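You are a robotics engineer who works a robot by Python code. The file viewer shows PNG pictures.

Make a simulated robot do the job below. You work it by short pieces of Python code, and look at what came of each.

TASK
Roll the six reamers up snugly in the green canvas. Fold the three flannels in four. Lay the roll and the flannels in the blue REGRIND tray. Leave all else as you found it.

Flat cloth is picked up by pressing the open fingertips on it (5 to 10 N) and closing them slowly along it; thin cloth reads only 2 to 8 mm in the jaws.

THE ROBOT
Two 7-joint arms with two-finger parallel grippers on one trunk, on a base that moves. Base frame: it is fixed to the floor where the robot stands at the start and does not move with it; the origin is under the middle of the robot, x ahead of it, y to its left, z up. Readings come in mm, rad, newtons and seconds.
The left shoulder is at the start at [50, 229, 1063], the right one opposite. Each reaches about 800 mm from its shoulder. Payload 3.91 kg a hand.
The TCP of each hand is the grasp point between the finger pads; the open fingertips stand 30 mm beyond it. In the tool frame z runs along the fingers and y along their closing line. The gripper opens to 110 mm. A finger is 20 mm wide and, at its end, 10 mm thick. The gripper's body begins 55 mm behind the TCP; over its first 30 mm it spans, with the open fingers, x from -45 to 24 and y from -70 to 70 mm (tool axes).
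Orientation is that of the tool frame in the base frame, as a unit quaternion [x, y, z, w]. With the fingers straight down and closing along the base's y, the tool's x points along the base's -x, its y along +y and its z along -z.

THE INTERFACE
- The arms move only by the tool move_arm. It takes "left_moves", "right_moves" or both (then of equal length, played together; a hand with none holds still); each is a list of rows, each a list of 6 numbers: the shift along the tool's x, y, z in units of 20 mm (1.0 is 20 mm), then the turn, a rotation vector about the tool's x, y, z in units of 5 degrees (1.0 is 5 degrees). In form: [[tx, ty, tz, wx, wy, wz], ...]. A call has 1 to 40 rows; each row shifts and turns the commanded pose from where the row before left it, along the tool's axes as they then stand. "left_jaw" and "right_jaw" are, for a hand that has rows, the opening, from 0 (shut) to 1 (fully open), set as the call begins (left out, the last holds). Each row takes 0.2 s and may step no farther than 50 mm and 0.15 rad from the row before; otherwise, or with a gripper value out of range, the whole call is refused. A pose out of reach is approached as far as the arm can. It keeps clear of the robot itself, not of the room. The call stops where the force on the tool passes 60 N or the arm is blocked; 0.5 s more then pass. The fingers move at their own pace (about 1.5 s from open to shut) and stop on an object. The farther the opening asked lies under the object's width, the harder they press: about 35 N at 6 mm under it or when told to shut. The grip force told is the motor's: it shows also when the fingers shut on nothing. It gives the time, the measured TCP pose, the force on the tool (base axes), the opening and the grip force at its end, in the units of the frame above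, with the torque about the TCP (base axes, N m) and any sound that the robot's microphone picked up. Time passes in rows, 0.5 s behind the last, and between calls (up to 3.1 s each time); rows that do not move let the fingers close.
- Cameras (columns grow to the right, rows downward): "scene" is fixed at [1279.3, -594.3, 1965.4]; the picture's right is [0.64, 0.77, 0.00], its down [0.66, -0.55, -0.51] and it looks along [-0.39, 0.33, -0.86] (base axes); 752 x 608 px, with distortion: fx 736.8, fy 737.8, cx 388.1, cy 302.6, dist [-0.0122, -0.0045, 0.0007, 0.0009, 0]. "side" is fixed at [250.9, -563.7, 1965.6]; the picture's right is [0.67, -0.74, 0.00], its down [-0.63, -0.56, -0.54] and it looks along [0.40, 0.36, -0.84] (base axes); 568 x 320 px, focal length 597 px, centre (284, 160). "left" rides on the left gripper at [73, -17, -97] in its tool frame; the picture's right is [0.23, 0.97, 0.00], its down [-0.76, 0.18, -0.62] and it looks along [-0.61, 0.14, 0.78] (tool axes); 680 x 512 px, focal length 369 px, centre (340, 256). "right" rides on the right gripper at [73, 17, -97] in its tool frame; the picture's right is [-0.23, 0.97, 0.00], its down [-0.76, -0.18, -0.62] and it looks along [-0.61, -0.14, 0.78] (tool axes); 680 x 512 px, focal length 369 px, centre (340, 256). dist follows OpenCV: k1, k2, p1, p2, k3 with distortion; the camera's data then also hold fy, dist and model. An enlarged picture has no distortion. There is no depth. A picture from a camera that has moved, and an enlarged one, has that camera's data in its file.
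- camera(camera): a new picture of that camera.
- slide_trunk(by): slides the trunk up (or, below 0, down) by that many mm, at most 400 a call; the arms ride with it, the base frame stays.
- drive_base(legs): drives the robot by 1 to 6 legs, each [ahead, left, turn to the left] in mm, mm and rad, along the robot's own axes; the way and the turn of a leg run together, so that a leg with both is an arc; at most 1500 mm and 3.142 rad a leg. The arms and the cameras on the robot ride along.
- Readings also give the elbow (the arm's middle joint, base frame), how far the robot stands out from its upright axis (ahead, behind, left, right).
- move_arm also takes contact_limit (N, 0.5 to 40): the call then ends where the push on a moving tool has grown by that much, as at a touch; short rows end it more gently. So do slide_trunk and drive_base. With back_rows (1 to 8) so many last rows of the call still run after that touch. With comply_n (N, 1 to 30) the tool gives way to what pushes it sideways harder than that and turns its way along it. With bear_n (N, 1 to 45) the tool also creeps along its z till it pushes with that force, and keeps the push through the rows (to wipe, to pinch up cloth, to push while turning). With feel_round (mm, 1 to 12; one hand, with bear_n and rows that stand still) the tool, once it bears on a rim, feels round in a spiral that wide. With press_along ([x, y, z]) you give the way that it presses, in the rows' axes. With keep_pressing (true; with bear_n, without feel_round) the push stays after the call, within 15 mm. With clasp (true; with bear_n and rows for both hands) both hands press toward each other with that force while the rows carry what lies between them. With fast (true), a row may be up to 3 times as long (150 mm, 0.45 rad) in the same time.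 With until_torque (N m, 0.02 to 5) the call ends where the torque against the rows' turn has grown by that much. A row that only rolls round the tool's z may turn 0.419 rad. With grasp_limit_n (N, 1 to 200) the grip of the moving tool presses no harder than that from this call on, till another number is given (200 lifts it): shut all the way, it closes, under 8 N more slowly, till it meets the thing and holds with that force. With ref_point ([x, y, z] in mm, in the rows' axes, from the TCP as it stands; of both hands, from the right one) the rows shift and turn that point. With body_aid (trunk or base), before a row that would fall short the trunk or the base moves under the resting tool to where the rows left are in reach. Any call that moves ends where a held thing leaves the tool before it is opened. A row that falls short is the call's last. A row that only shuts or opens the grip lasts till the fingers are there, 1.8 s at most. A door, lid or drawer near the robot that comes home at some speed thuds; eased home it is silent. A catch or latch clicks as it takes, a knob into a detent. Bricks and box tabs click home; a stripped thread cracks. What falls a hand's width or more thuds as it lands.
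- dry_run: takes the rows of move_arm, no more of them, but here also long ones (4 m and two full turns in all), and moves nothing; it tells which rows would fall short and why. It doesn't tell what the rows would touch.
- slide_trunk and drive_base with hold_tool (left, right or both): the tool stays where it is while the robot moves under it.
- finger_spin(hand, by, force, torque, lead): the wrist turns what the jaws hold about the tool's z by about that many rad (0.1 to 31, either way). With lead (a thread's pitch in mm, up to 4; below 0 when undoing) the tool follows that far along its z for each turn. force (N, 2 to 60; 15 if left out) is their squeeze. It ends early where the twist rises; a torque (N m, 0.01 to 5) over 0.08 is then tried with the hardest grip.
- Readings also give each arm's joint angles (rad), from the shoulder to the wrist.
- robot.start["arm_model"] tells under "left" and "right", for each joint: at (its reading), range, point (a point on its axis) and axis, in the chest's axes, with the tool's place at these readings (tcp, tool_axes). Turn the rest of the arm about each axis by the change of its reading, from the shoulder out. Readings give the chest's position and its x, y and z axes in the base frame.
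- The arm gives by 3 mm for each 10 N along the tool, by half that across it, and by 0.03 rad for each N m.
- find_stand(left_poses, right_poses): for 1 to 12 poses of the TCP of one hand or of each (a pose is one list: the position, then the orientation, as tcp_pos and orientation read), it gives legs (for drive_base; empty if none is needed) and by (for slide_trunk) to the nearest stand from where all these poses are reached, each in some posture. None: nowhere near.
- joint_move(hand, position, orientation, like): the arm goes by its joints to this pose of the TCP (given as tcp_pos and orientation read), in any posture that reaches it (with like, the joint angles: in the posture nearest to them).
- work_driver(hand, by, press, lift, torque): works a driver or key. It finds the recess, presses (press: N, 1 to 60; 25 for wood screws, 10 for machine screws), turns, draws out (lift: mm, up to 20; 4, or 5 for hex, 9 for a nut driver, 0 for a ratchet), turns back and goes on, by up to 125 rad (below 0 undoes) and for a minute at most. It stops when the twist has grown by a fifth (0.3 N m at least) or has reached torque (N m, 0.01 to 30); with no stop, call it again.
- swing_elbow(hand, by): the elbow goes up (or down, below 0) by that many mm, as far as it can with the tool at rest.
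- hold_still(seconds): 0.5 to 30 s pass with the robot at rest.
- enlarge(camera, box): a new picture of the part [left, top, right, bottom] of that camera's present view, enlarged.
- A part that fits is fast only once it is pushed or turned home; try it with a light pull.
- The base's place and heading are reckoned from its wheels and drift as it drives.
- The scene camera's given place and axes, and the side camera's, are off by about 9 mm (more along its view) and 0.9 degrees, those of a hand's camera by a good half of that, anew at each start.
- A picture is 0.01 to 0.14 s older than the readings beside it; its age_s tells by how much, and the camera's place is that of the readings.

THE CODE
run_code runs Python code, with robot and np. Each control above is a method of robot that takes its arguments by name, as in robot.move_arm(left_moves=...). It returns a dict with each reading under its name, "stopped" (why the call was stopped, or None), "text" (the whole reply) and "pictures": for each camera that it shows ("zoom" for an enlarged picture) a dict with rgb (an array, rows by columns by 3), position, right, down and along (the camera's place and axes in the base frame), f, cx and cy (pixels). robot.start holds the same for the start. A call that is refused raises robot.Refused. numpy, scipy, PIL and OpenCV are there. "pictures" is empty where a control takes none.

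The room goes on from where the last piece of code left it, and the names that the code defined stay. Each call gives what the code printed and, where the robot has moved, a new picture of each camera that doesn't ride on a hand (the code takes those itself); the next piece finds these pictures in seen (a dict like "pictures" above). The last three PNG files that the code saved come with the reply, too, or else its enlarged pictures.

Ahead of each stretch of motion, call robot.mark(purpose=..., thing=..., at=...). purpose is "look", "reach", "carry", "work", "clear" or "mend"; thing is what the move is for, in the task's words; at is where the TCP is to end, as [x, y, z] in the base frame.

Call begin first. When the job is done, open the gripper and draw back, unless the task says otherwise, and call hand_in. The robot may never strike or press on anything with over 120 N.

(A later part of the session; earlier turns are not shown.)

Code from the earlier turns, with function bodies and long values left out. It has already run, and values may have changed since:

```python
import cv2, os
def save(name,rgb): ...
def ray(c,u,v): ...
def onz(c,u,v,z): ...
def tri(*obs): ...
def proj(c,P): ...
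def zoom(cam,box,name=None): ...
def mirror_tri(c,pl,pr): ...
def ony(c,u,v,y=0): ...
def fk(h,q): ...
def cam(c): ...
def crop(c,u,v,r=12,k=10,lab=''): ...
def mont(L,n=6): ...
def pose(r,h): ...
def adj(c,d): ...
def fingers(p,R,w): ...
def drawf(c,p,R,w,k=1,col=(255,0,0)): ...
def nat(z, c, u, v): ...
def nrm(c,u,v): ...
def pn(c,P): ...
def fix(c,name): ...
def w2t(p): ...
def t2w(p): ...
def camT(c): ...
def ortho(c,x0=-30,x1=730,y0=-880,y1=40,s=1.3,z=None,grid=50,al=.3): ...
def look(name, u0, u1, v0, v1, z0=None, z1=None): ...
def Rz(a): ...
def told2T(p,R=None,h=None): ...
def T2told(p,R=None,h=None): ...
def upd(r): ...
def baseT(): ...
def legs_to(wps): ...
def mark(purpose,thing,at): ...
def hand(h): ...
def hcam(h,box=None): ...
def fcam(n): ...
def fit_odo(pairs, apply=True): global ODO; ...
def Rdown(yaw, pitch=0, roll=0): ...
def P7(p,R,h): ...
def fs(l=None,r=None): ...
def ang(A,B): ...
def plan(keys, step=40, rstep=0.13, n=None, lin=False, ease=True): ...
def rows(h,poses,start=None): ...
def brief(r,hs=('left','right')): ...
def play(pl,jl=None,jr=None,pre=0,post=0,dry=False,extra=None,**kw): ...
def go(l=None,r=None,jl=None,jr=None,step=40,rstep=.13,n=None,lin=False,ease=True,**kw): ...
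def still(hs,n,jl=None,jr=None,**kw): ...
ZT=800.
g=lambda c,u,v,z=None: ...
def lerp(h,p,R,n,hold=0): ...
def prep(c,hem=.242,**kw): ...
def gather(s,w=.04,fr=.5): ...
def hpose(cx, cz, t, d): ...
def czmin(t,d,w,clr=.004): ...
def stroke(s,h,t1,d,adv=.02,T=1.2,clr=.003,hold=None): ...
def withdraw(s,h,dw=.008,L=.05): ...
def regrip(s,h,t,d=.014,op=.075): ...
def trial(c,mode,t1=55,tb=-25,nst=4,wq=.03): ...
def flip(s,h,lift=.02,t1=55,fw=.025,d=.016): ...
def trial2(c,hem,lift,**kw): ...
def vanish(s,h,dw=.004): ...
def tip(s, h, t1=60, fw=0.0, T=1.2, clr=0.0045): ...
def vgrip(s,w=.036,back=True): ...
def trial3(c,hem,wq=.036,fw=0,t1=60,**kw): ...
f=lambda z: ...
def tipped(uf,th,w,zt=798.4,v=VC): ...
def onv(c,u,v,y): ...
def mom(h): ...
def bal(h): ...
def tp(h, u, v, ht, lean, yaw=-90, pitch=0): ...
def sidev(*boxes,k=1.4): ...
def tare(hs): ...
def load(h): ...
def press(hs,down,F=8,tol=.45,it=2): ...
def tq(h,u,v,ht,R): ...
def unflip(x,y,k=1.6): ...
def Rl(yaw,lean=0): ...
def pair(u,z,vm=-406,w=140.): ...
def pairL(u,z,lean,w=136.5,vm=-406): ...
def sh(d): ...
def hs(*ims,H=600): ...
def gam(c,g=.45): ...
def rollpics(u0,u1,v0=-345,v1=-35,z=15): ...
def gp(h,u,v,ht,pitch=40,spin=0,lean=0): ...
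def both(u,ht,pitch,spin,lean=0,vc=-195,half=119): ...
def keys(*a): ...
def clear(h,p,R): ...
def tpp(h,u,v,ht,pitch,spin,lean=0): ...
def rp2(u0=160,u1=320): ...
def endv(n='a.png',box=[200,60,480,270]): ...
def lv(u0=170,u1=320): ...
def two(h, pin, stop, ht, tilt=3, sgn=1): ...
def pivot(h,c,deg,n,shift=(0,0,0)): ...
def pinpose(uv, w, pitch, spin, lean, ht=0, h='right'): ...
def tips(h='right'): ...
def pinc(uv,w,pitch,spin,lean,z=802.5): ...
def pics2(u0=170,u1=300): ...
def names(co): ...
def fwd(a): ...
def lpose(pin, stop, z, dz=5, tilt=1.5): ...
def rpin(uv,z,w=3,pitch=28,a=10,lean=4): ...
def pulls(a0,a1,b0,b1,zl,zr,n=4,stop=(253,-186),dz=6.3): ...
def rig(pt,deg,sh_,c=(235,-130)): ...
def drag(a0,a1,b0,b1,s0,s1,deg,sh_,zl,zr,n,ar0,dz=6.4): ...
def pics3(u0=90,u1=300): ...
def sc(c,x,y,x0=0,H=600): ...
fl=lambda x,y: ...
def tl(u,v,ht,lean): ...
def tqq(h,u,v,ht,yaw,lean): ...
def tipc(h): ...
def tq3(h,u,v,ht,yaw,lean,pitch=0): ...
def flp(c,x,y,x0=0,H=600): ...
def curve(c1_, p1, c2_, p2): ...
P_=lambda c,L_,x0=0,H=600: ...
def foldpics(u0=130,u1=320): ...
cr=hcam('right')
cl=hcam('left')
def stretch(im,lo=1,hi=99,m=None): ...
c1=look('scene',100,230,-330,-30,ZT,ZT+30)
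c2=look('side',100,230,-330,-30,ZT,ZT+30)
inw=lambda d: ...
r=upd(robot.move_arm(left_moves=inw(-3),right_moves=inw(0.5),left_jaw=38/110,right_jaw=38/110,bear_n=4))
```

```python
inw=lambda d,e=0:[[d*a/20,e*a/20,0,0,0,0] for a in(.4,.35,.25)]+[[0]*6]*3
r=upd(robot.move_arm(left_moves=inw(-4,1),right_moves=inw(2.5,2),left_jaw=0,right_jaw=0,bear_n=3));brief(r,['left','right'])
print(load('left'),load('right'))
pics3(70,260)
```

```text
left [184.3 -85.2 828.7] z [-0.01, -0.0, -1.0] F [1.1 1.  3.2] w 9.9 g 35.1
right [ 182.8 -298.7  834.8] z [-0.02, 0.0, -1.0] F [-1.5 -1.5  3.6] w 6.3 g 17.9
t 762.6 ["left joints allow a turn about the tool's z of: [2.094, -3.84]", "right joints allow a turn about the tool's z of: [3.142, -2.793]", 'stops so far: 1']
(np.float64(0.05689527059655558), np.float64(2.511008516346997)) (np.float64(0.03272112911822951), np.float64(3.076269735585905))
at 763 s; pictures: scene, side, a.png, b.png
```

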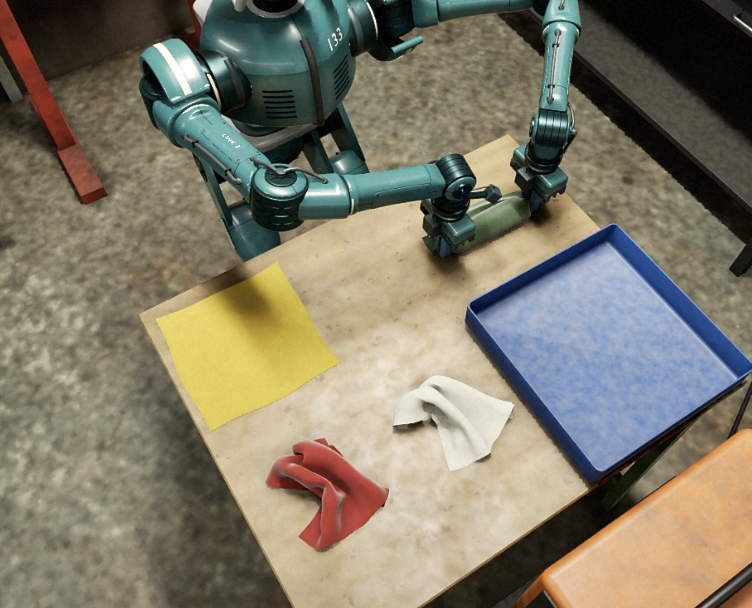

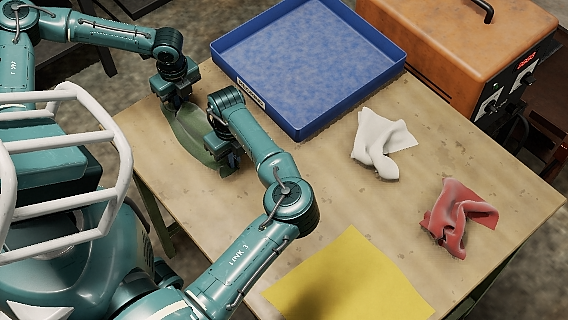

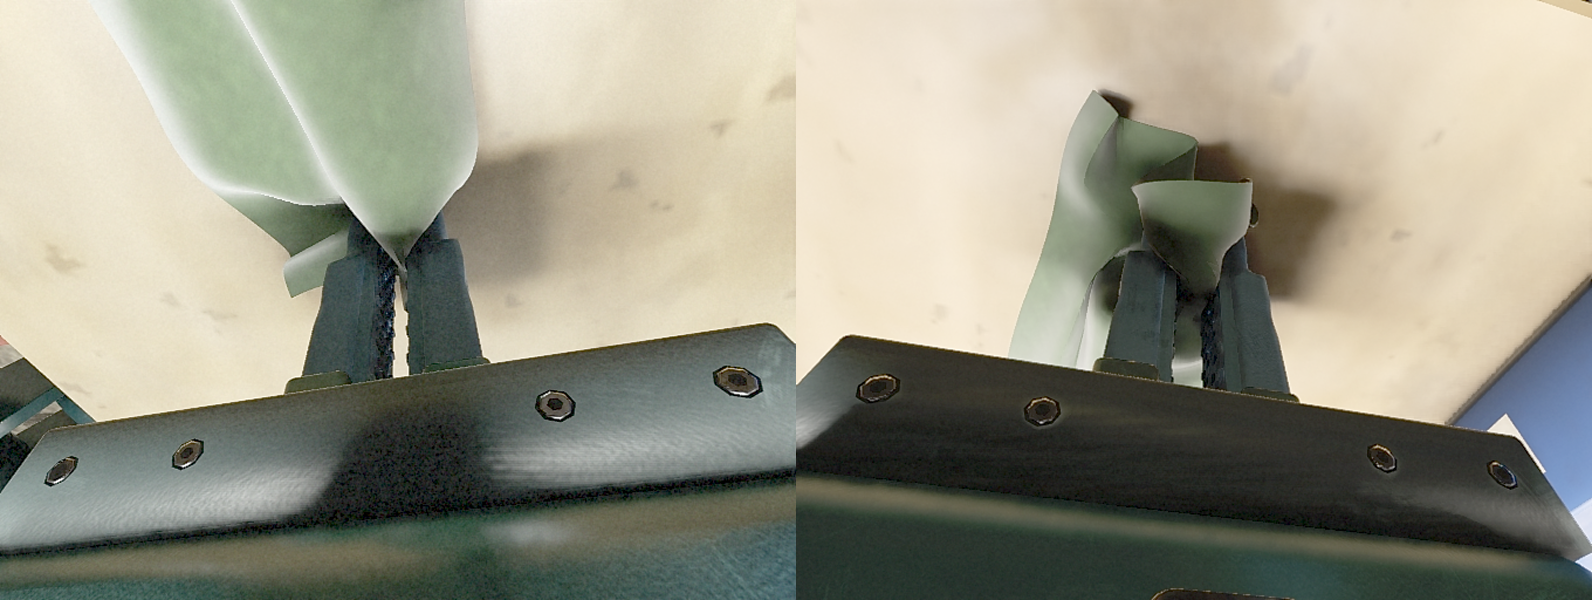

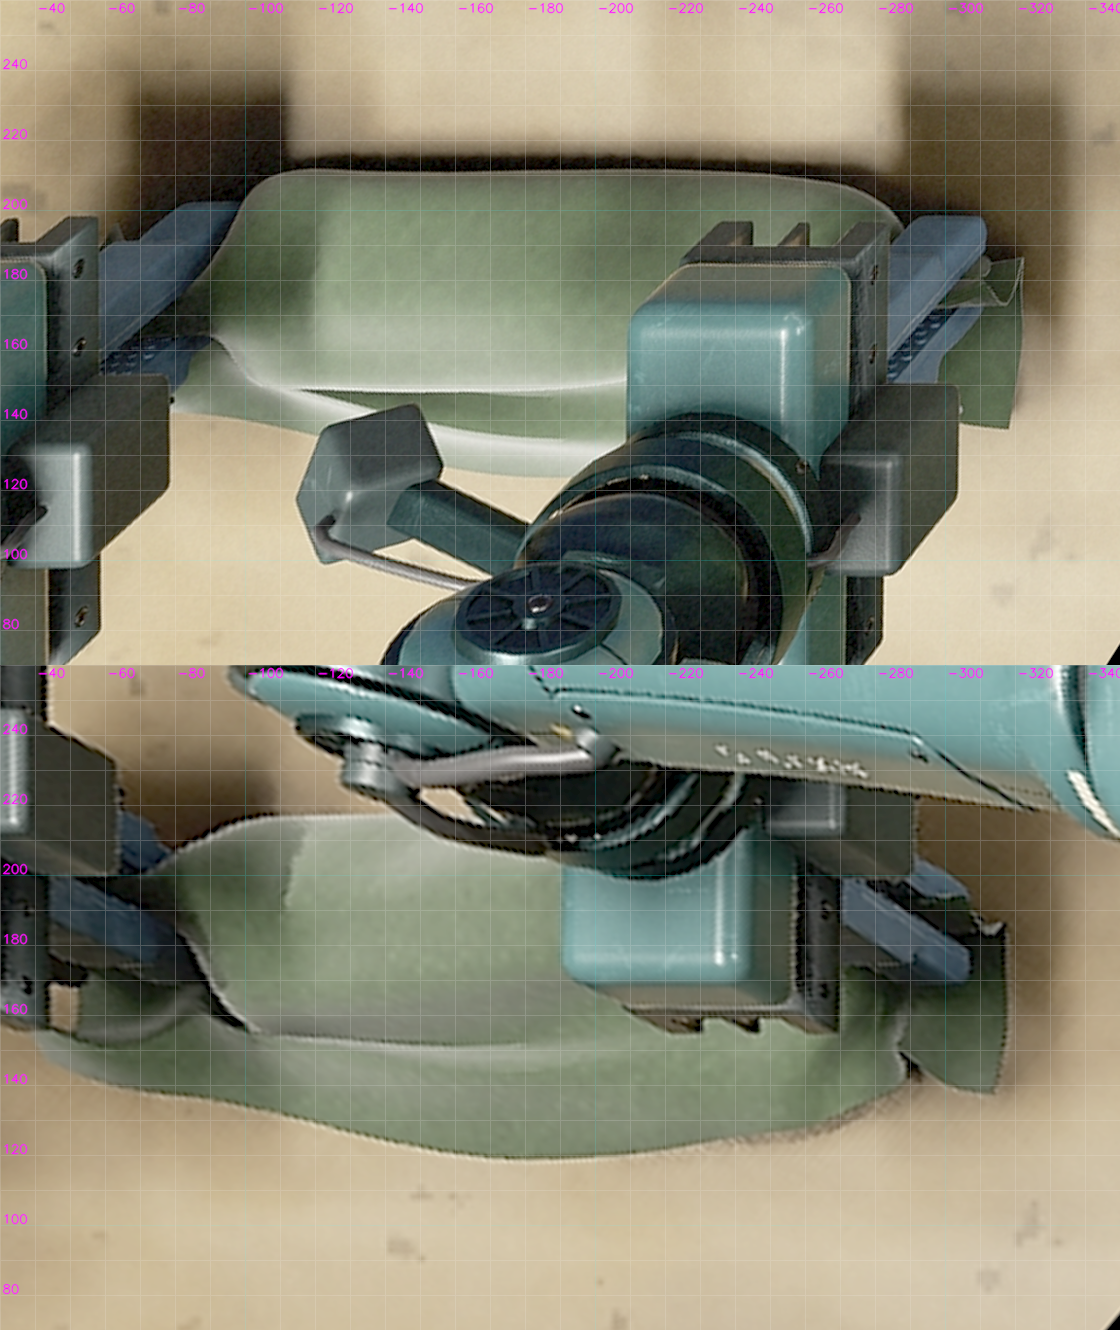

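```python
mark('work','roll',(192,-84,ZT+75))
pL,RL=hand('left');pr,Rr=hand('right')
r=go(l=[(pL+[2,0,18],RL),(pL+[8,1,45],RL)],r=[(pr+[2,0,17],Rr),(pr+[9,0,43],Rr)],step=[5,8],post=2)
print(load('left'),load('right'),tipc('left'),tipc('right'))
save('a.png',hs(gam(hcam('right'),.5),gam(hcam('left'),.5)))
save('b.png',hs(gam(look('scene',110,240,-330,-40,ZT,ZT+70),.6),gam(look('side',110,240,-330,-40,ZT,ZT+70),.6)))
```

```text
left [191.5 -84.9 873. ] z [-0.01, -0.0, -1.0] F [ 0.2 -0.3 -0.9] w 9.3 g 32.4
right [ 192.6 -297.7  876.3] z [-0.01, 0.01, -1.0] F [-0.6  1.  -3.2] w 3.6 g 35.3
t 765.0 ["left joints allow a turn about the tool's z of: [2.094, -3.84]", "right joints allow a turn about the tool's z of: [3.316, -2.793]", 'stops so far: 1']
(np.float64(-0.0042726246979265855), np.float64(-1.5975233837285525)) (np.float64(-0.008547117128000312), np.float64(-3.712803017293158)) [191.3 -85.   44.4] [ 192.3 -297.5   43.8]
at 766 s; pictures: scene, side, a.png, b.png
```

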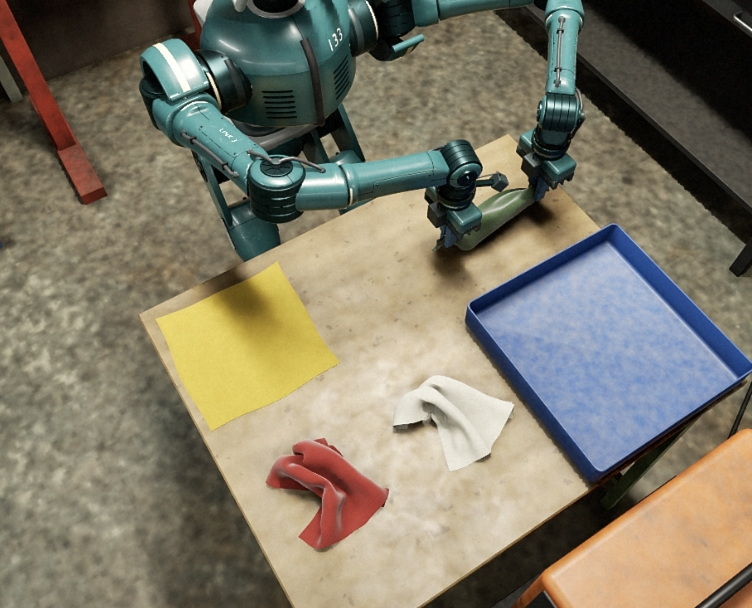

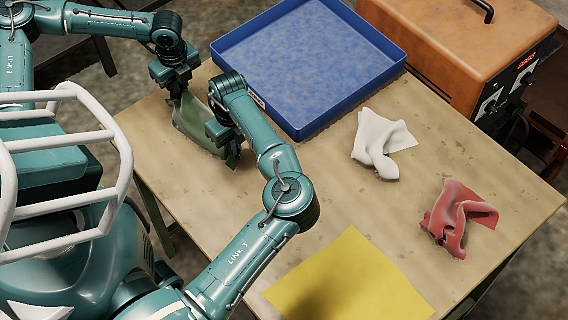

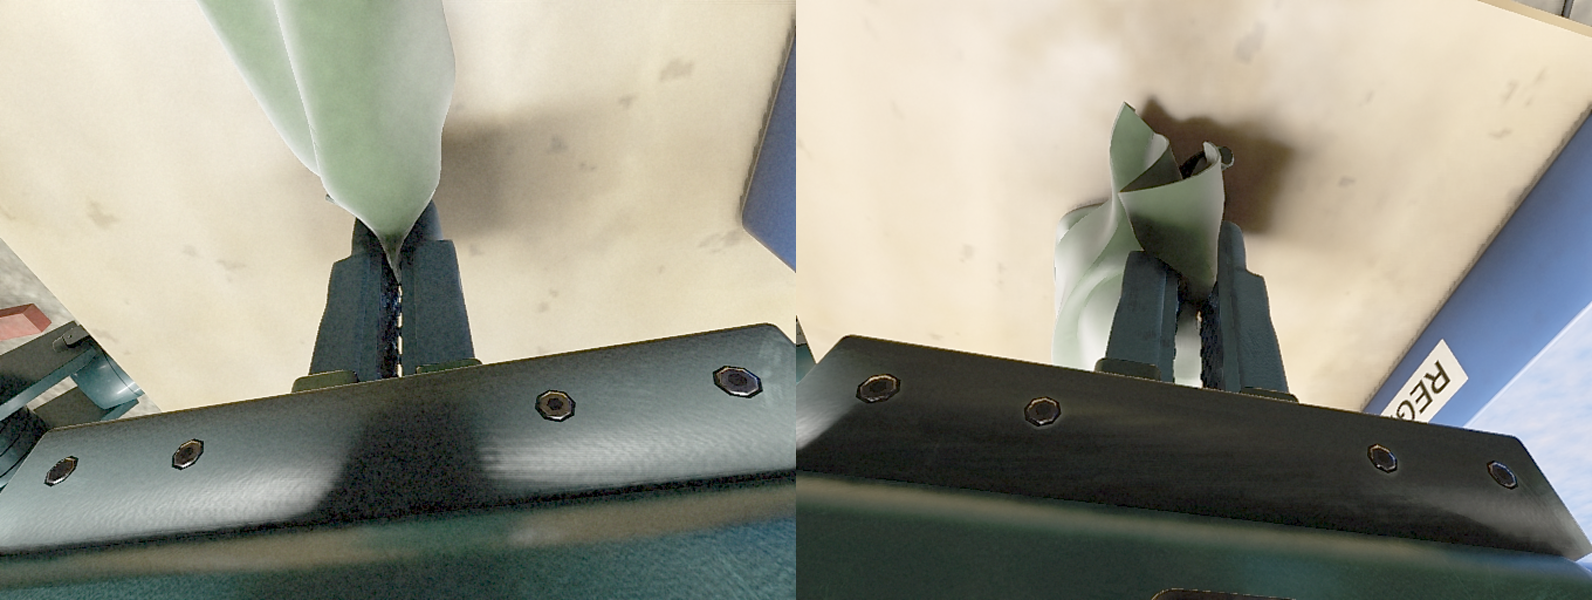

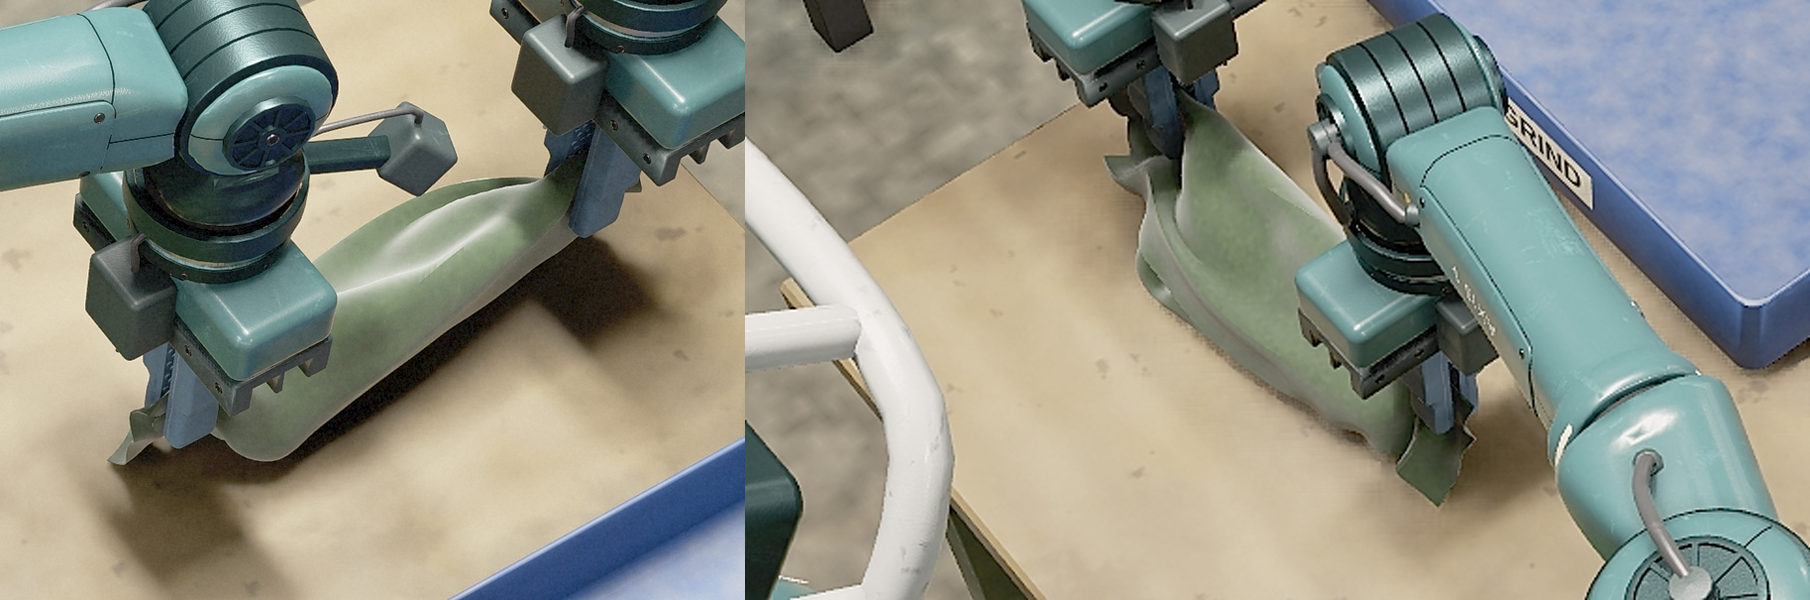

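```python
save('a.png',hs(gam(hcam('left',[190,60,450,330]),.45),gam(hcam('right',[150,0,450,290]),.6),H=800))
cs1=look('scene',130,240,-330,-200,ZT,ZT+70);cs2=look('scene',130,240,-190,-50,ZT,ZT+70)
cd1=look('side',130,240,-330,-200,ZT,ZT+70);cd2=look('side',130,240,-190,-50,ZT,ZT+70)
save('b.png',hs(gam(cs1,.55),gam(cs2,.55),H=700))
save('c.png',hs(gam(cd2,.55),gam(cd1,.55),H=540))
```

```text
at 766 s; pictures: b.png, c.png
```

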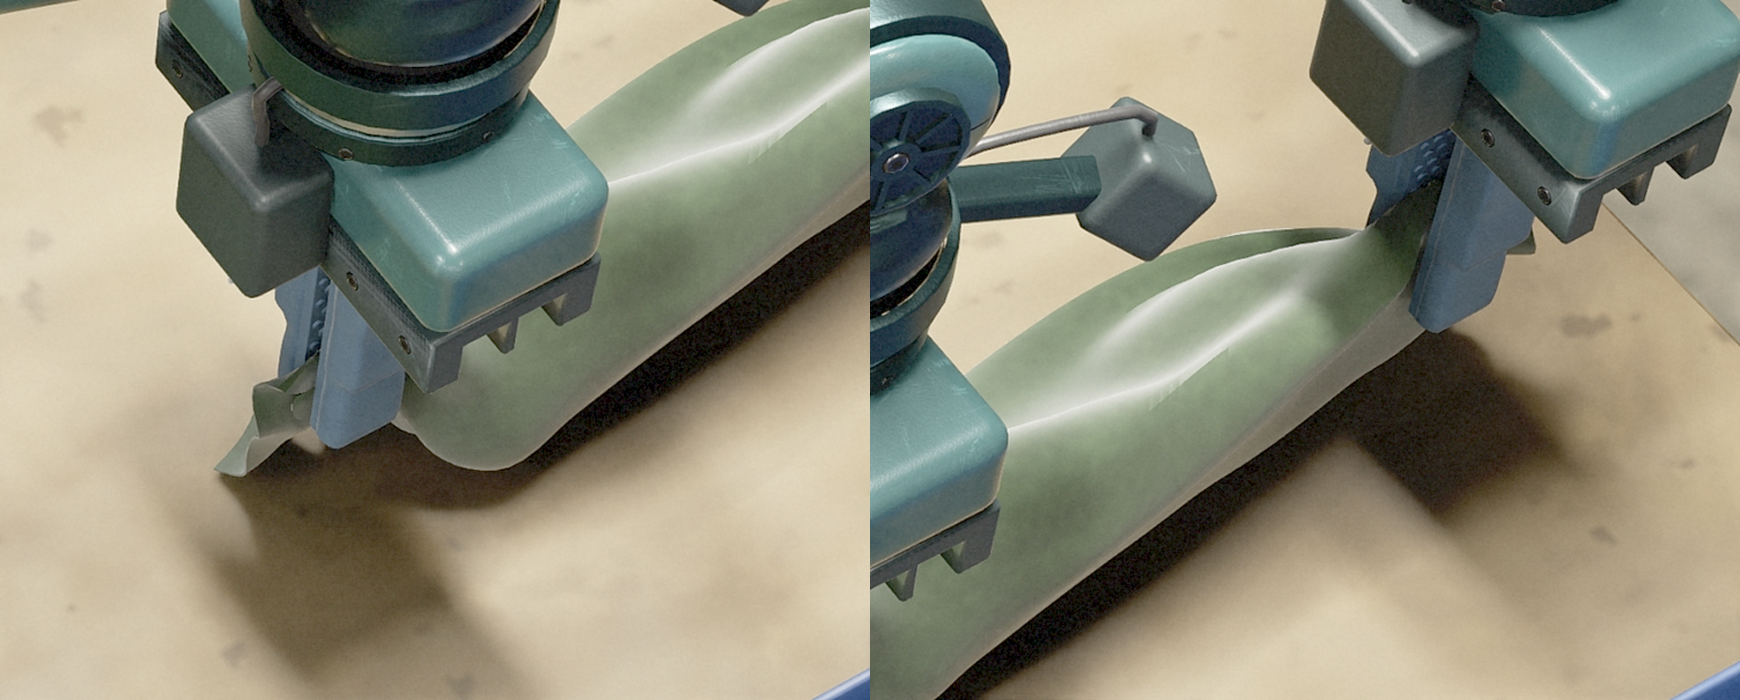

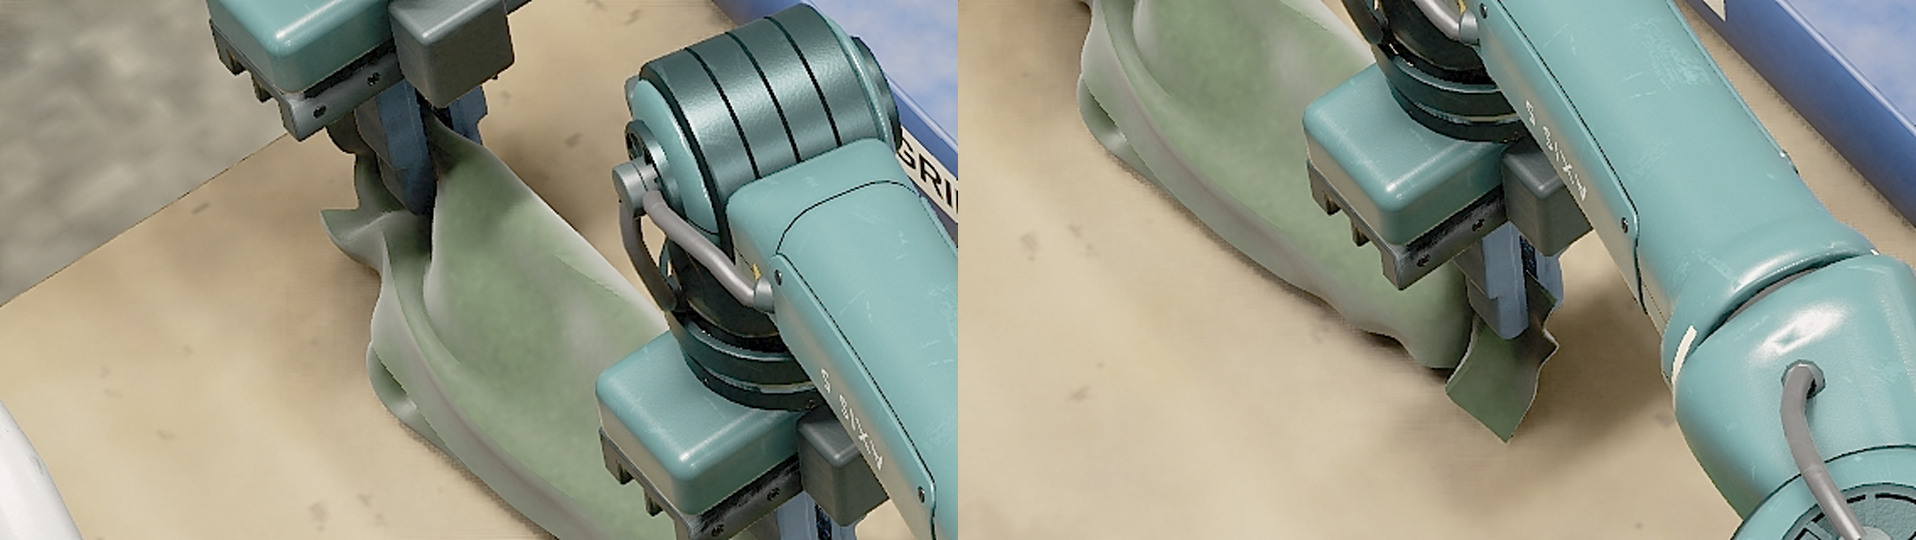

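```python
cl2=hcam('left',[190,60,450,330]);cr2=hcam('right',[150,0,450,290])
save('a.png',hs(gam(cl2,.45),gam(cr2,.6),H=700))
cd2=look('side',140,200,-150,-70,ZT,ZT+50)
save('b.png',hs(gam(cd2,.55),H=800))
for nm,px,py in[('bulge',385,385),('bulge2',410,420)]:
    pass
c2=look('side',90,260,-345,-30)
save('c.png',gam({'rgb':ortho(c2,90,260,-350,-30,4,ZT+6,10,.12)},.6))
```

```text
at 766 s; pictures: a.png, b.png, c.png
```

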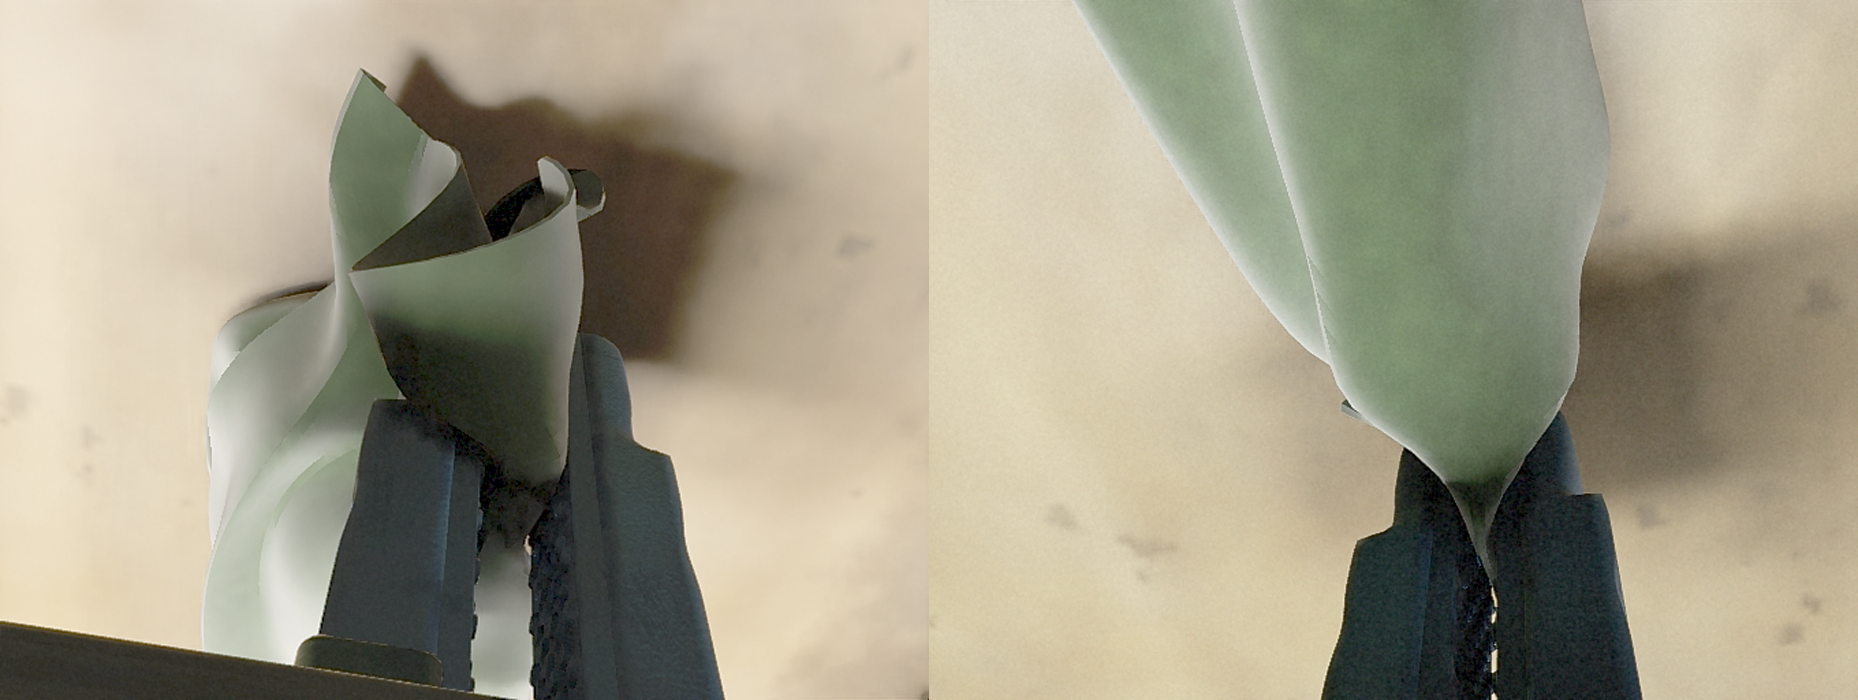

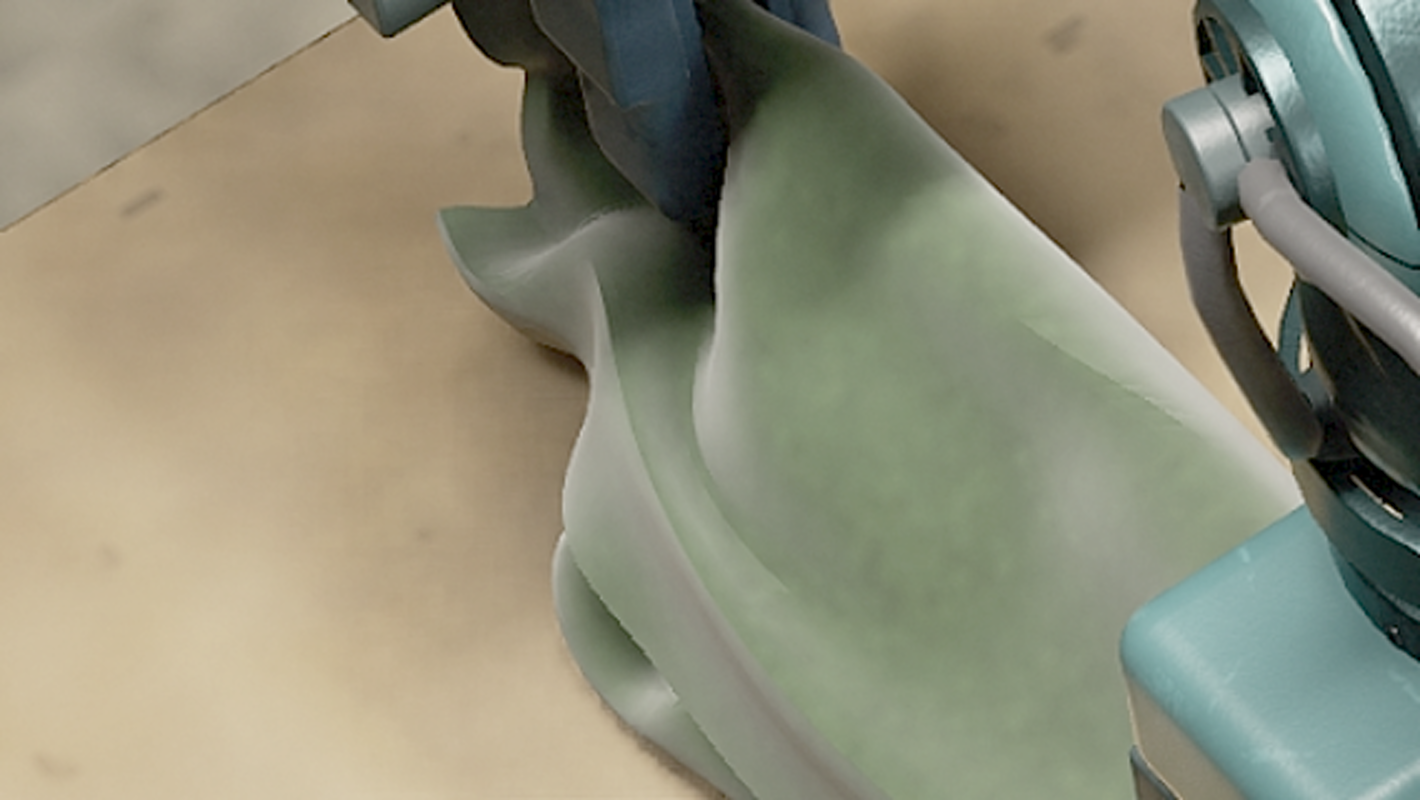

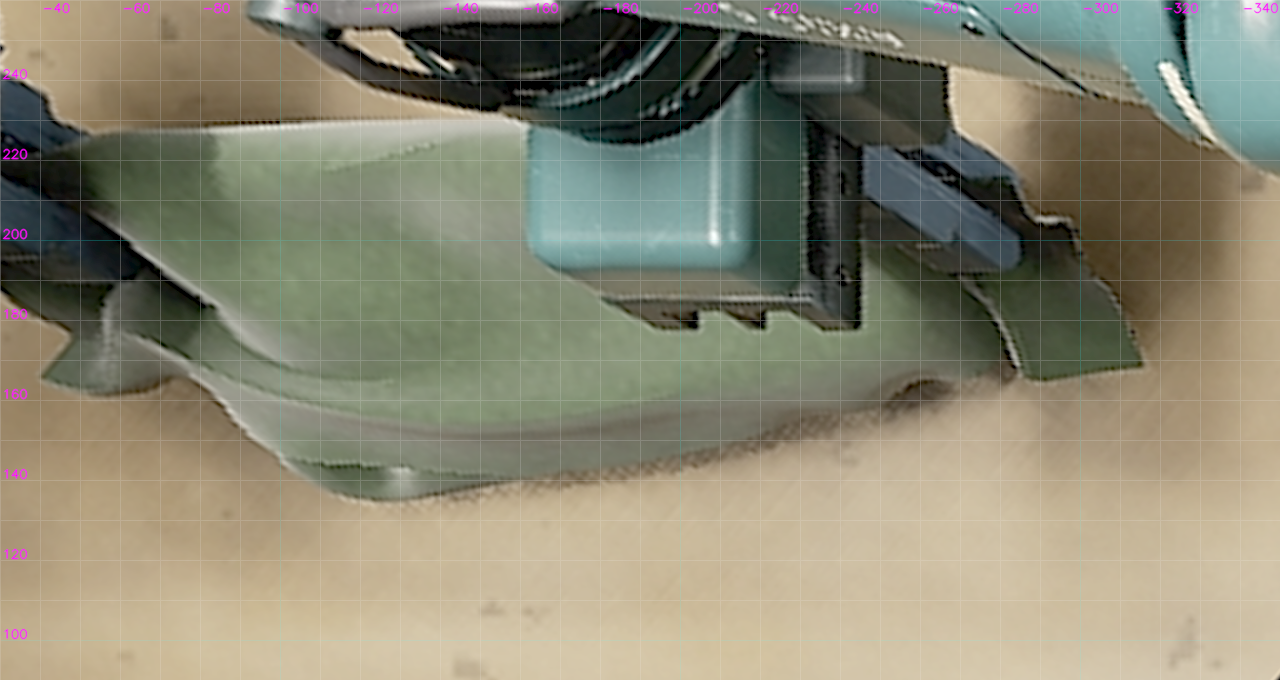

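```python
mark('mend','roll',(164,-85,ZT+40))
pL,RL=hand('left');pr,Rr=hand('right')
r=go(l=[(pL+[-16,0,-8],RL),(pL+[-27,0,-30],RL)],r=[(pr+[-14,0,-6],Rr),(pr+[-25,0,-28],Rr)],step=[7,8],post=1)
print(load('left'),load('right'),tipc('left'),tipc('right'))
save('a.png',hs(gam(hcam('right'),.5),gam(hcam('left'),.5)))
save('b.png',hs(gam(look('scene',90,230,-330,-40,ZT,ZT+50),.6),gam(look('side',90,230,-330,-40,ZT,ZT+50),.6)))
c2=look('side',70,240,-345,-30)
save('c.png',gam({'rgb':ortho(c2,70,240,-350,-30,4,ZT+6,10,.12)},.6))
```

```text
left [166.8 -85.6 853.1] z [0.0, -0.01, -1.0] F [ 1.9  2.  21.4] w 9.3 g 32.5
right [ 166.  -298.3  850.1] z [-0.01, 0.01, -1.0] F [0.3 0.5 0.6] w 3.6 g 34.9
t 767.5 ["left joints allow a turn about the tool's z of: [2.094, -3.84]", "right joints allow a turn about the tool's z of: [3.142, -2.793]", 'stops so far: 1']
(np.float64(0.12377631110847975), np.float64(20.705572904932076)) (np.float64(0.0010808425078424125), np.float64(0.09876492969901607)) [167.  -85.8  24.5] [ 165.7 -298.1   17.6]
at 768 s; pictures: scene, side, a.png, b.png, c.png
```

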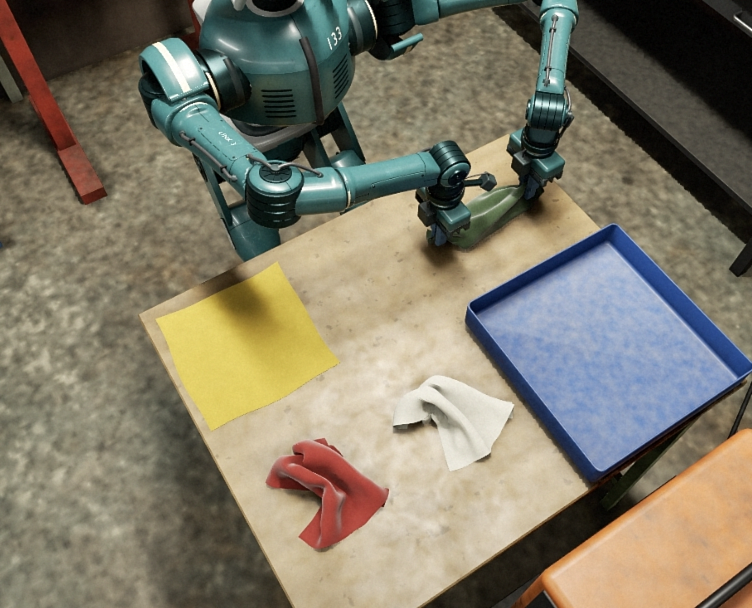

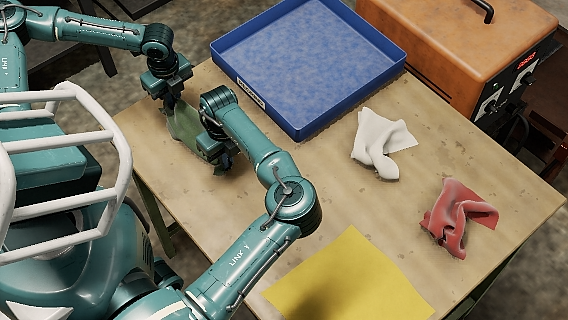

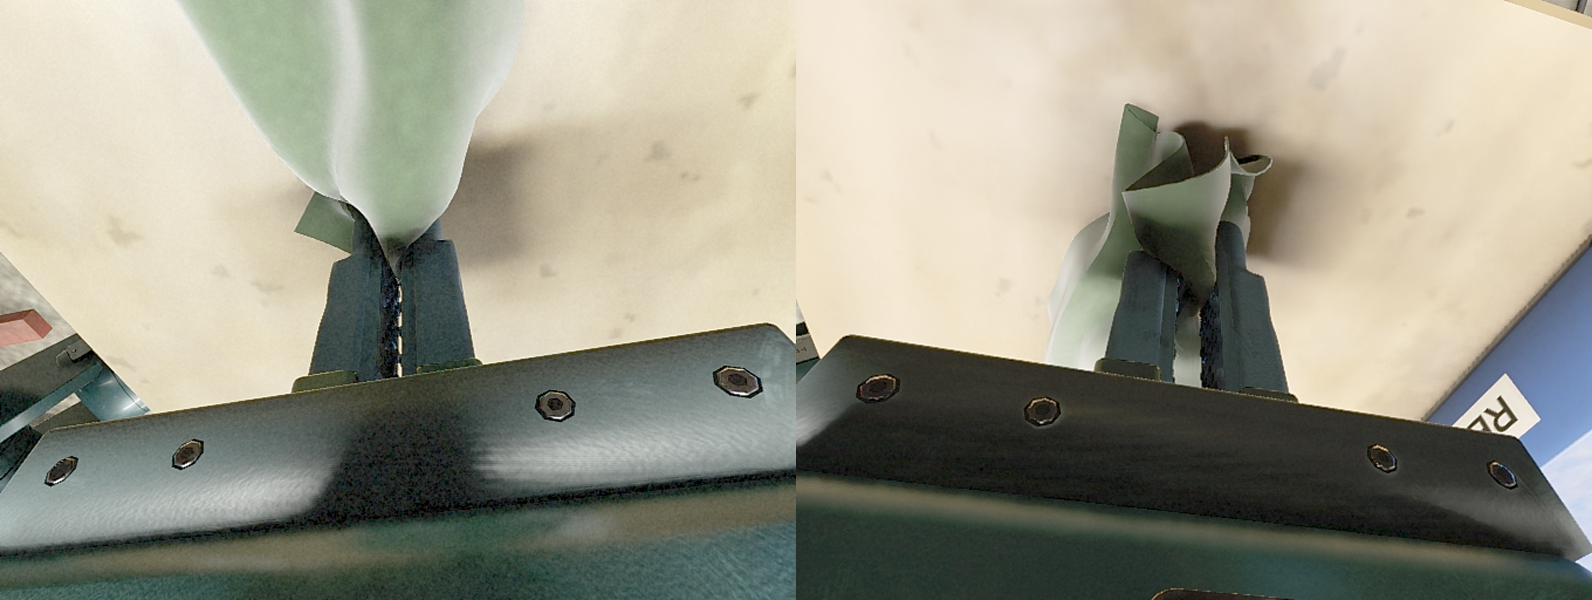

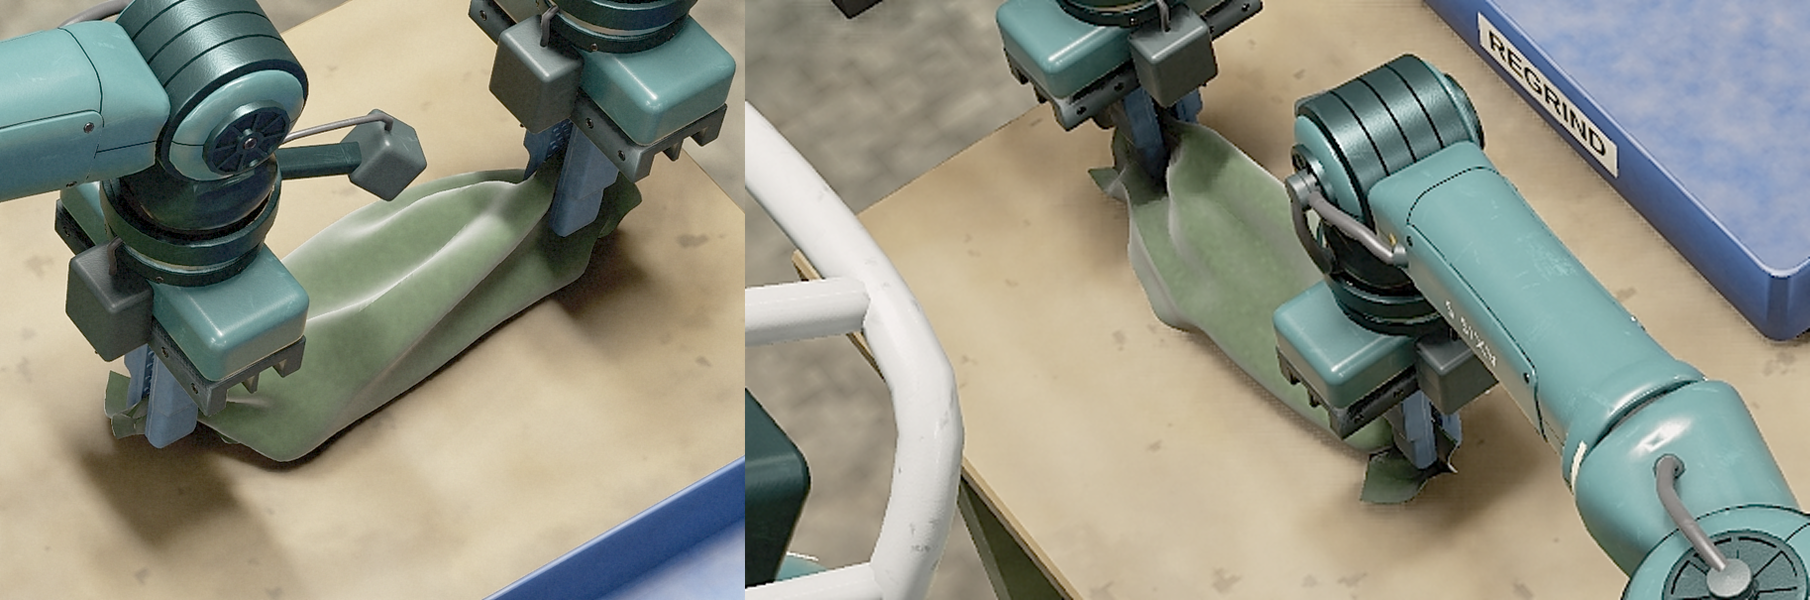

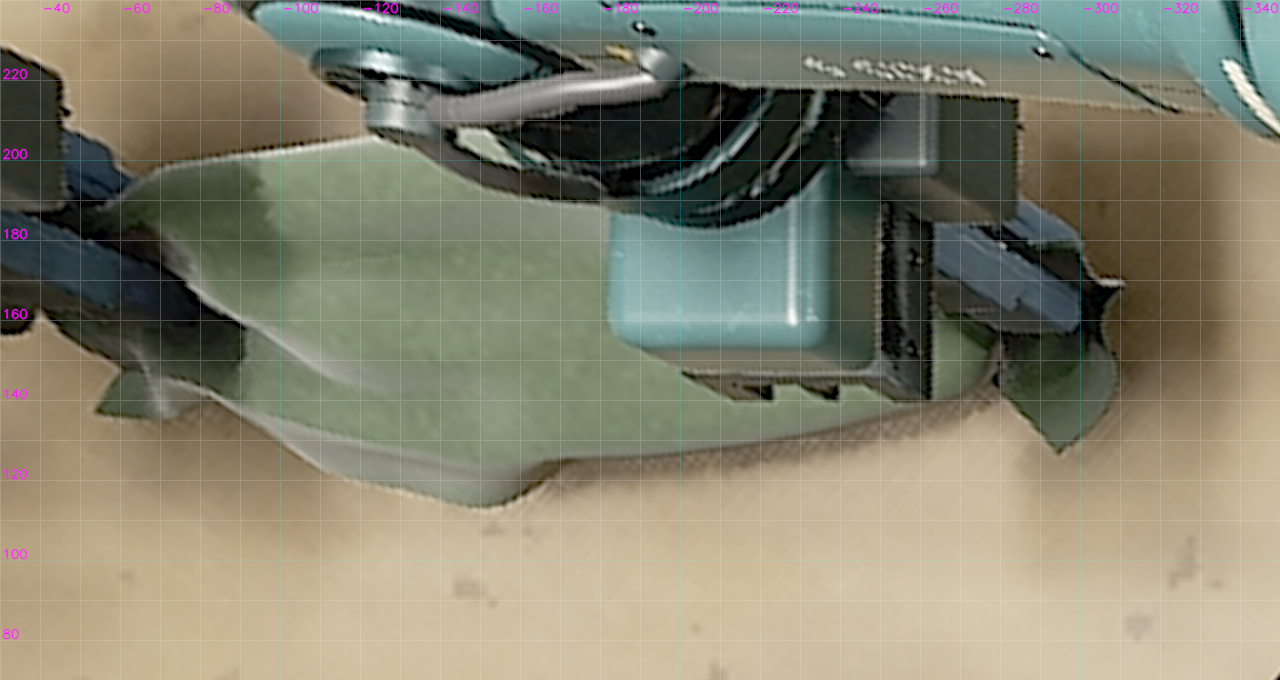

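```python
mark('mend','roll',(170,-68,ZT+75))
r=upd(robot.move_arm(left_moves=[[0,.25,-.3,0,0,0],[0,.1,-.12,0,0,0]]));brief(r,['left'])
r=still(['left'],4,jl=50)
pL,RL=hand('left')
r=go(l=[(pL+[0,8,8],RL),tpp('left',170,-66,48,0,0)],jl=92,step=[8,10],post=1)
cl=hcam('left')
save('a.png',hs(gam(hcam('right'),.5),gam(cl,.5)))
save('b.png',hs(gam(look('scene',90,230,-330,-40,ZT,ZT+50),.6),gam(look('side',90,230,-330,-40,ZT,ZT+50),.6)))
save('c.png',gam({'rgb':ortho(cl,85,240,-190,-10,5,ZT+5,10,.15)},.5))
```

```text
left [171.7 -85.6 853.7] z [-0.01, -0.0, -1.0] F [-1.   0.1  6.1] w 9.3 g 32.4
t 768.3 ["left joints allow a turn about the tool's z of: [2.094, -3.84]", 'stops so far: 1']
left [171.5 -85.6 854.1] z [-0.01, -0.0, -1.0] F [0.4 0.4 0.6] w 50.4 g 0.0
t 770.5 ["left joints allow a turn about the tool's z of: [2.094, -3.84]", 'stops so far: 1']
left [170.3 -65.6 873.3] z [0.01, -0.0, -1.0] F [0.2 0.  0.4] w 91.8 g 0.0
t 771.7 ["left joints allow a turn about the tool's z of: [2.094, -3.84]", 'stops so far: 1']
at 772 s; pictures: scene, side, a.png, b.png, c.png
```

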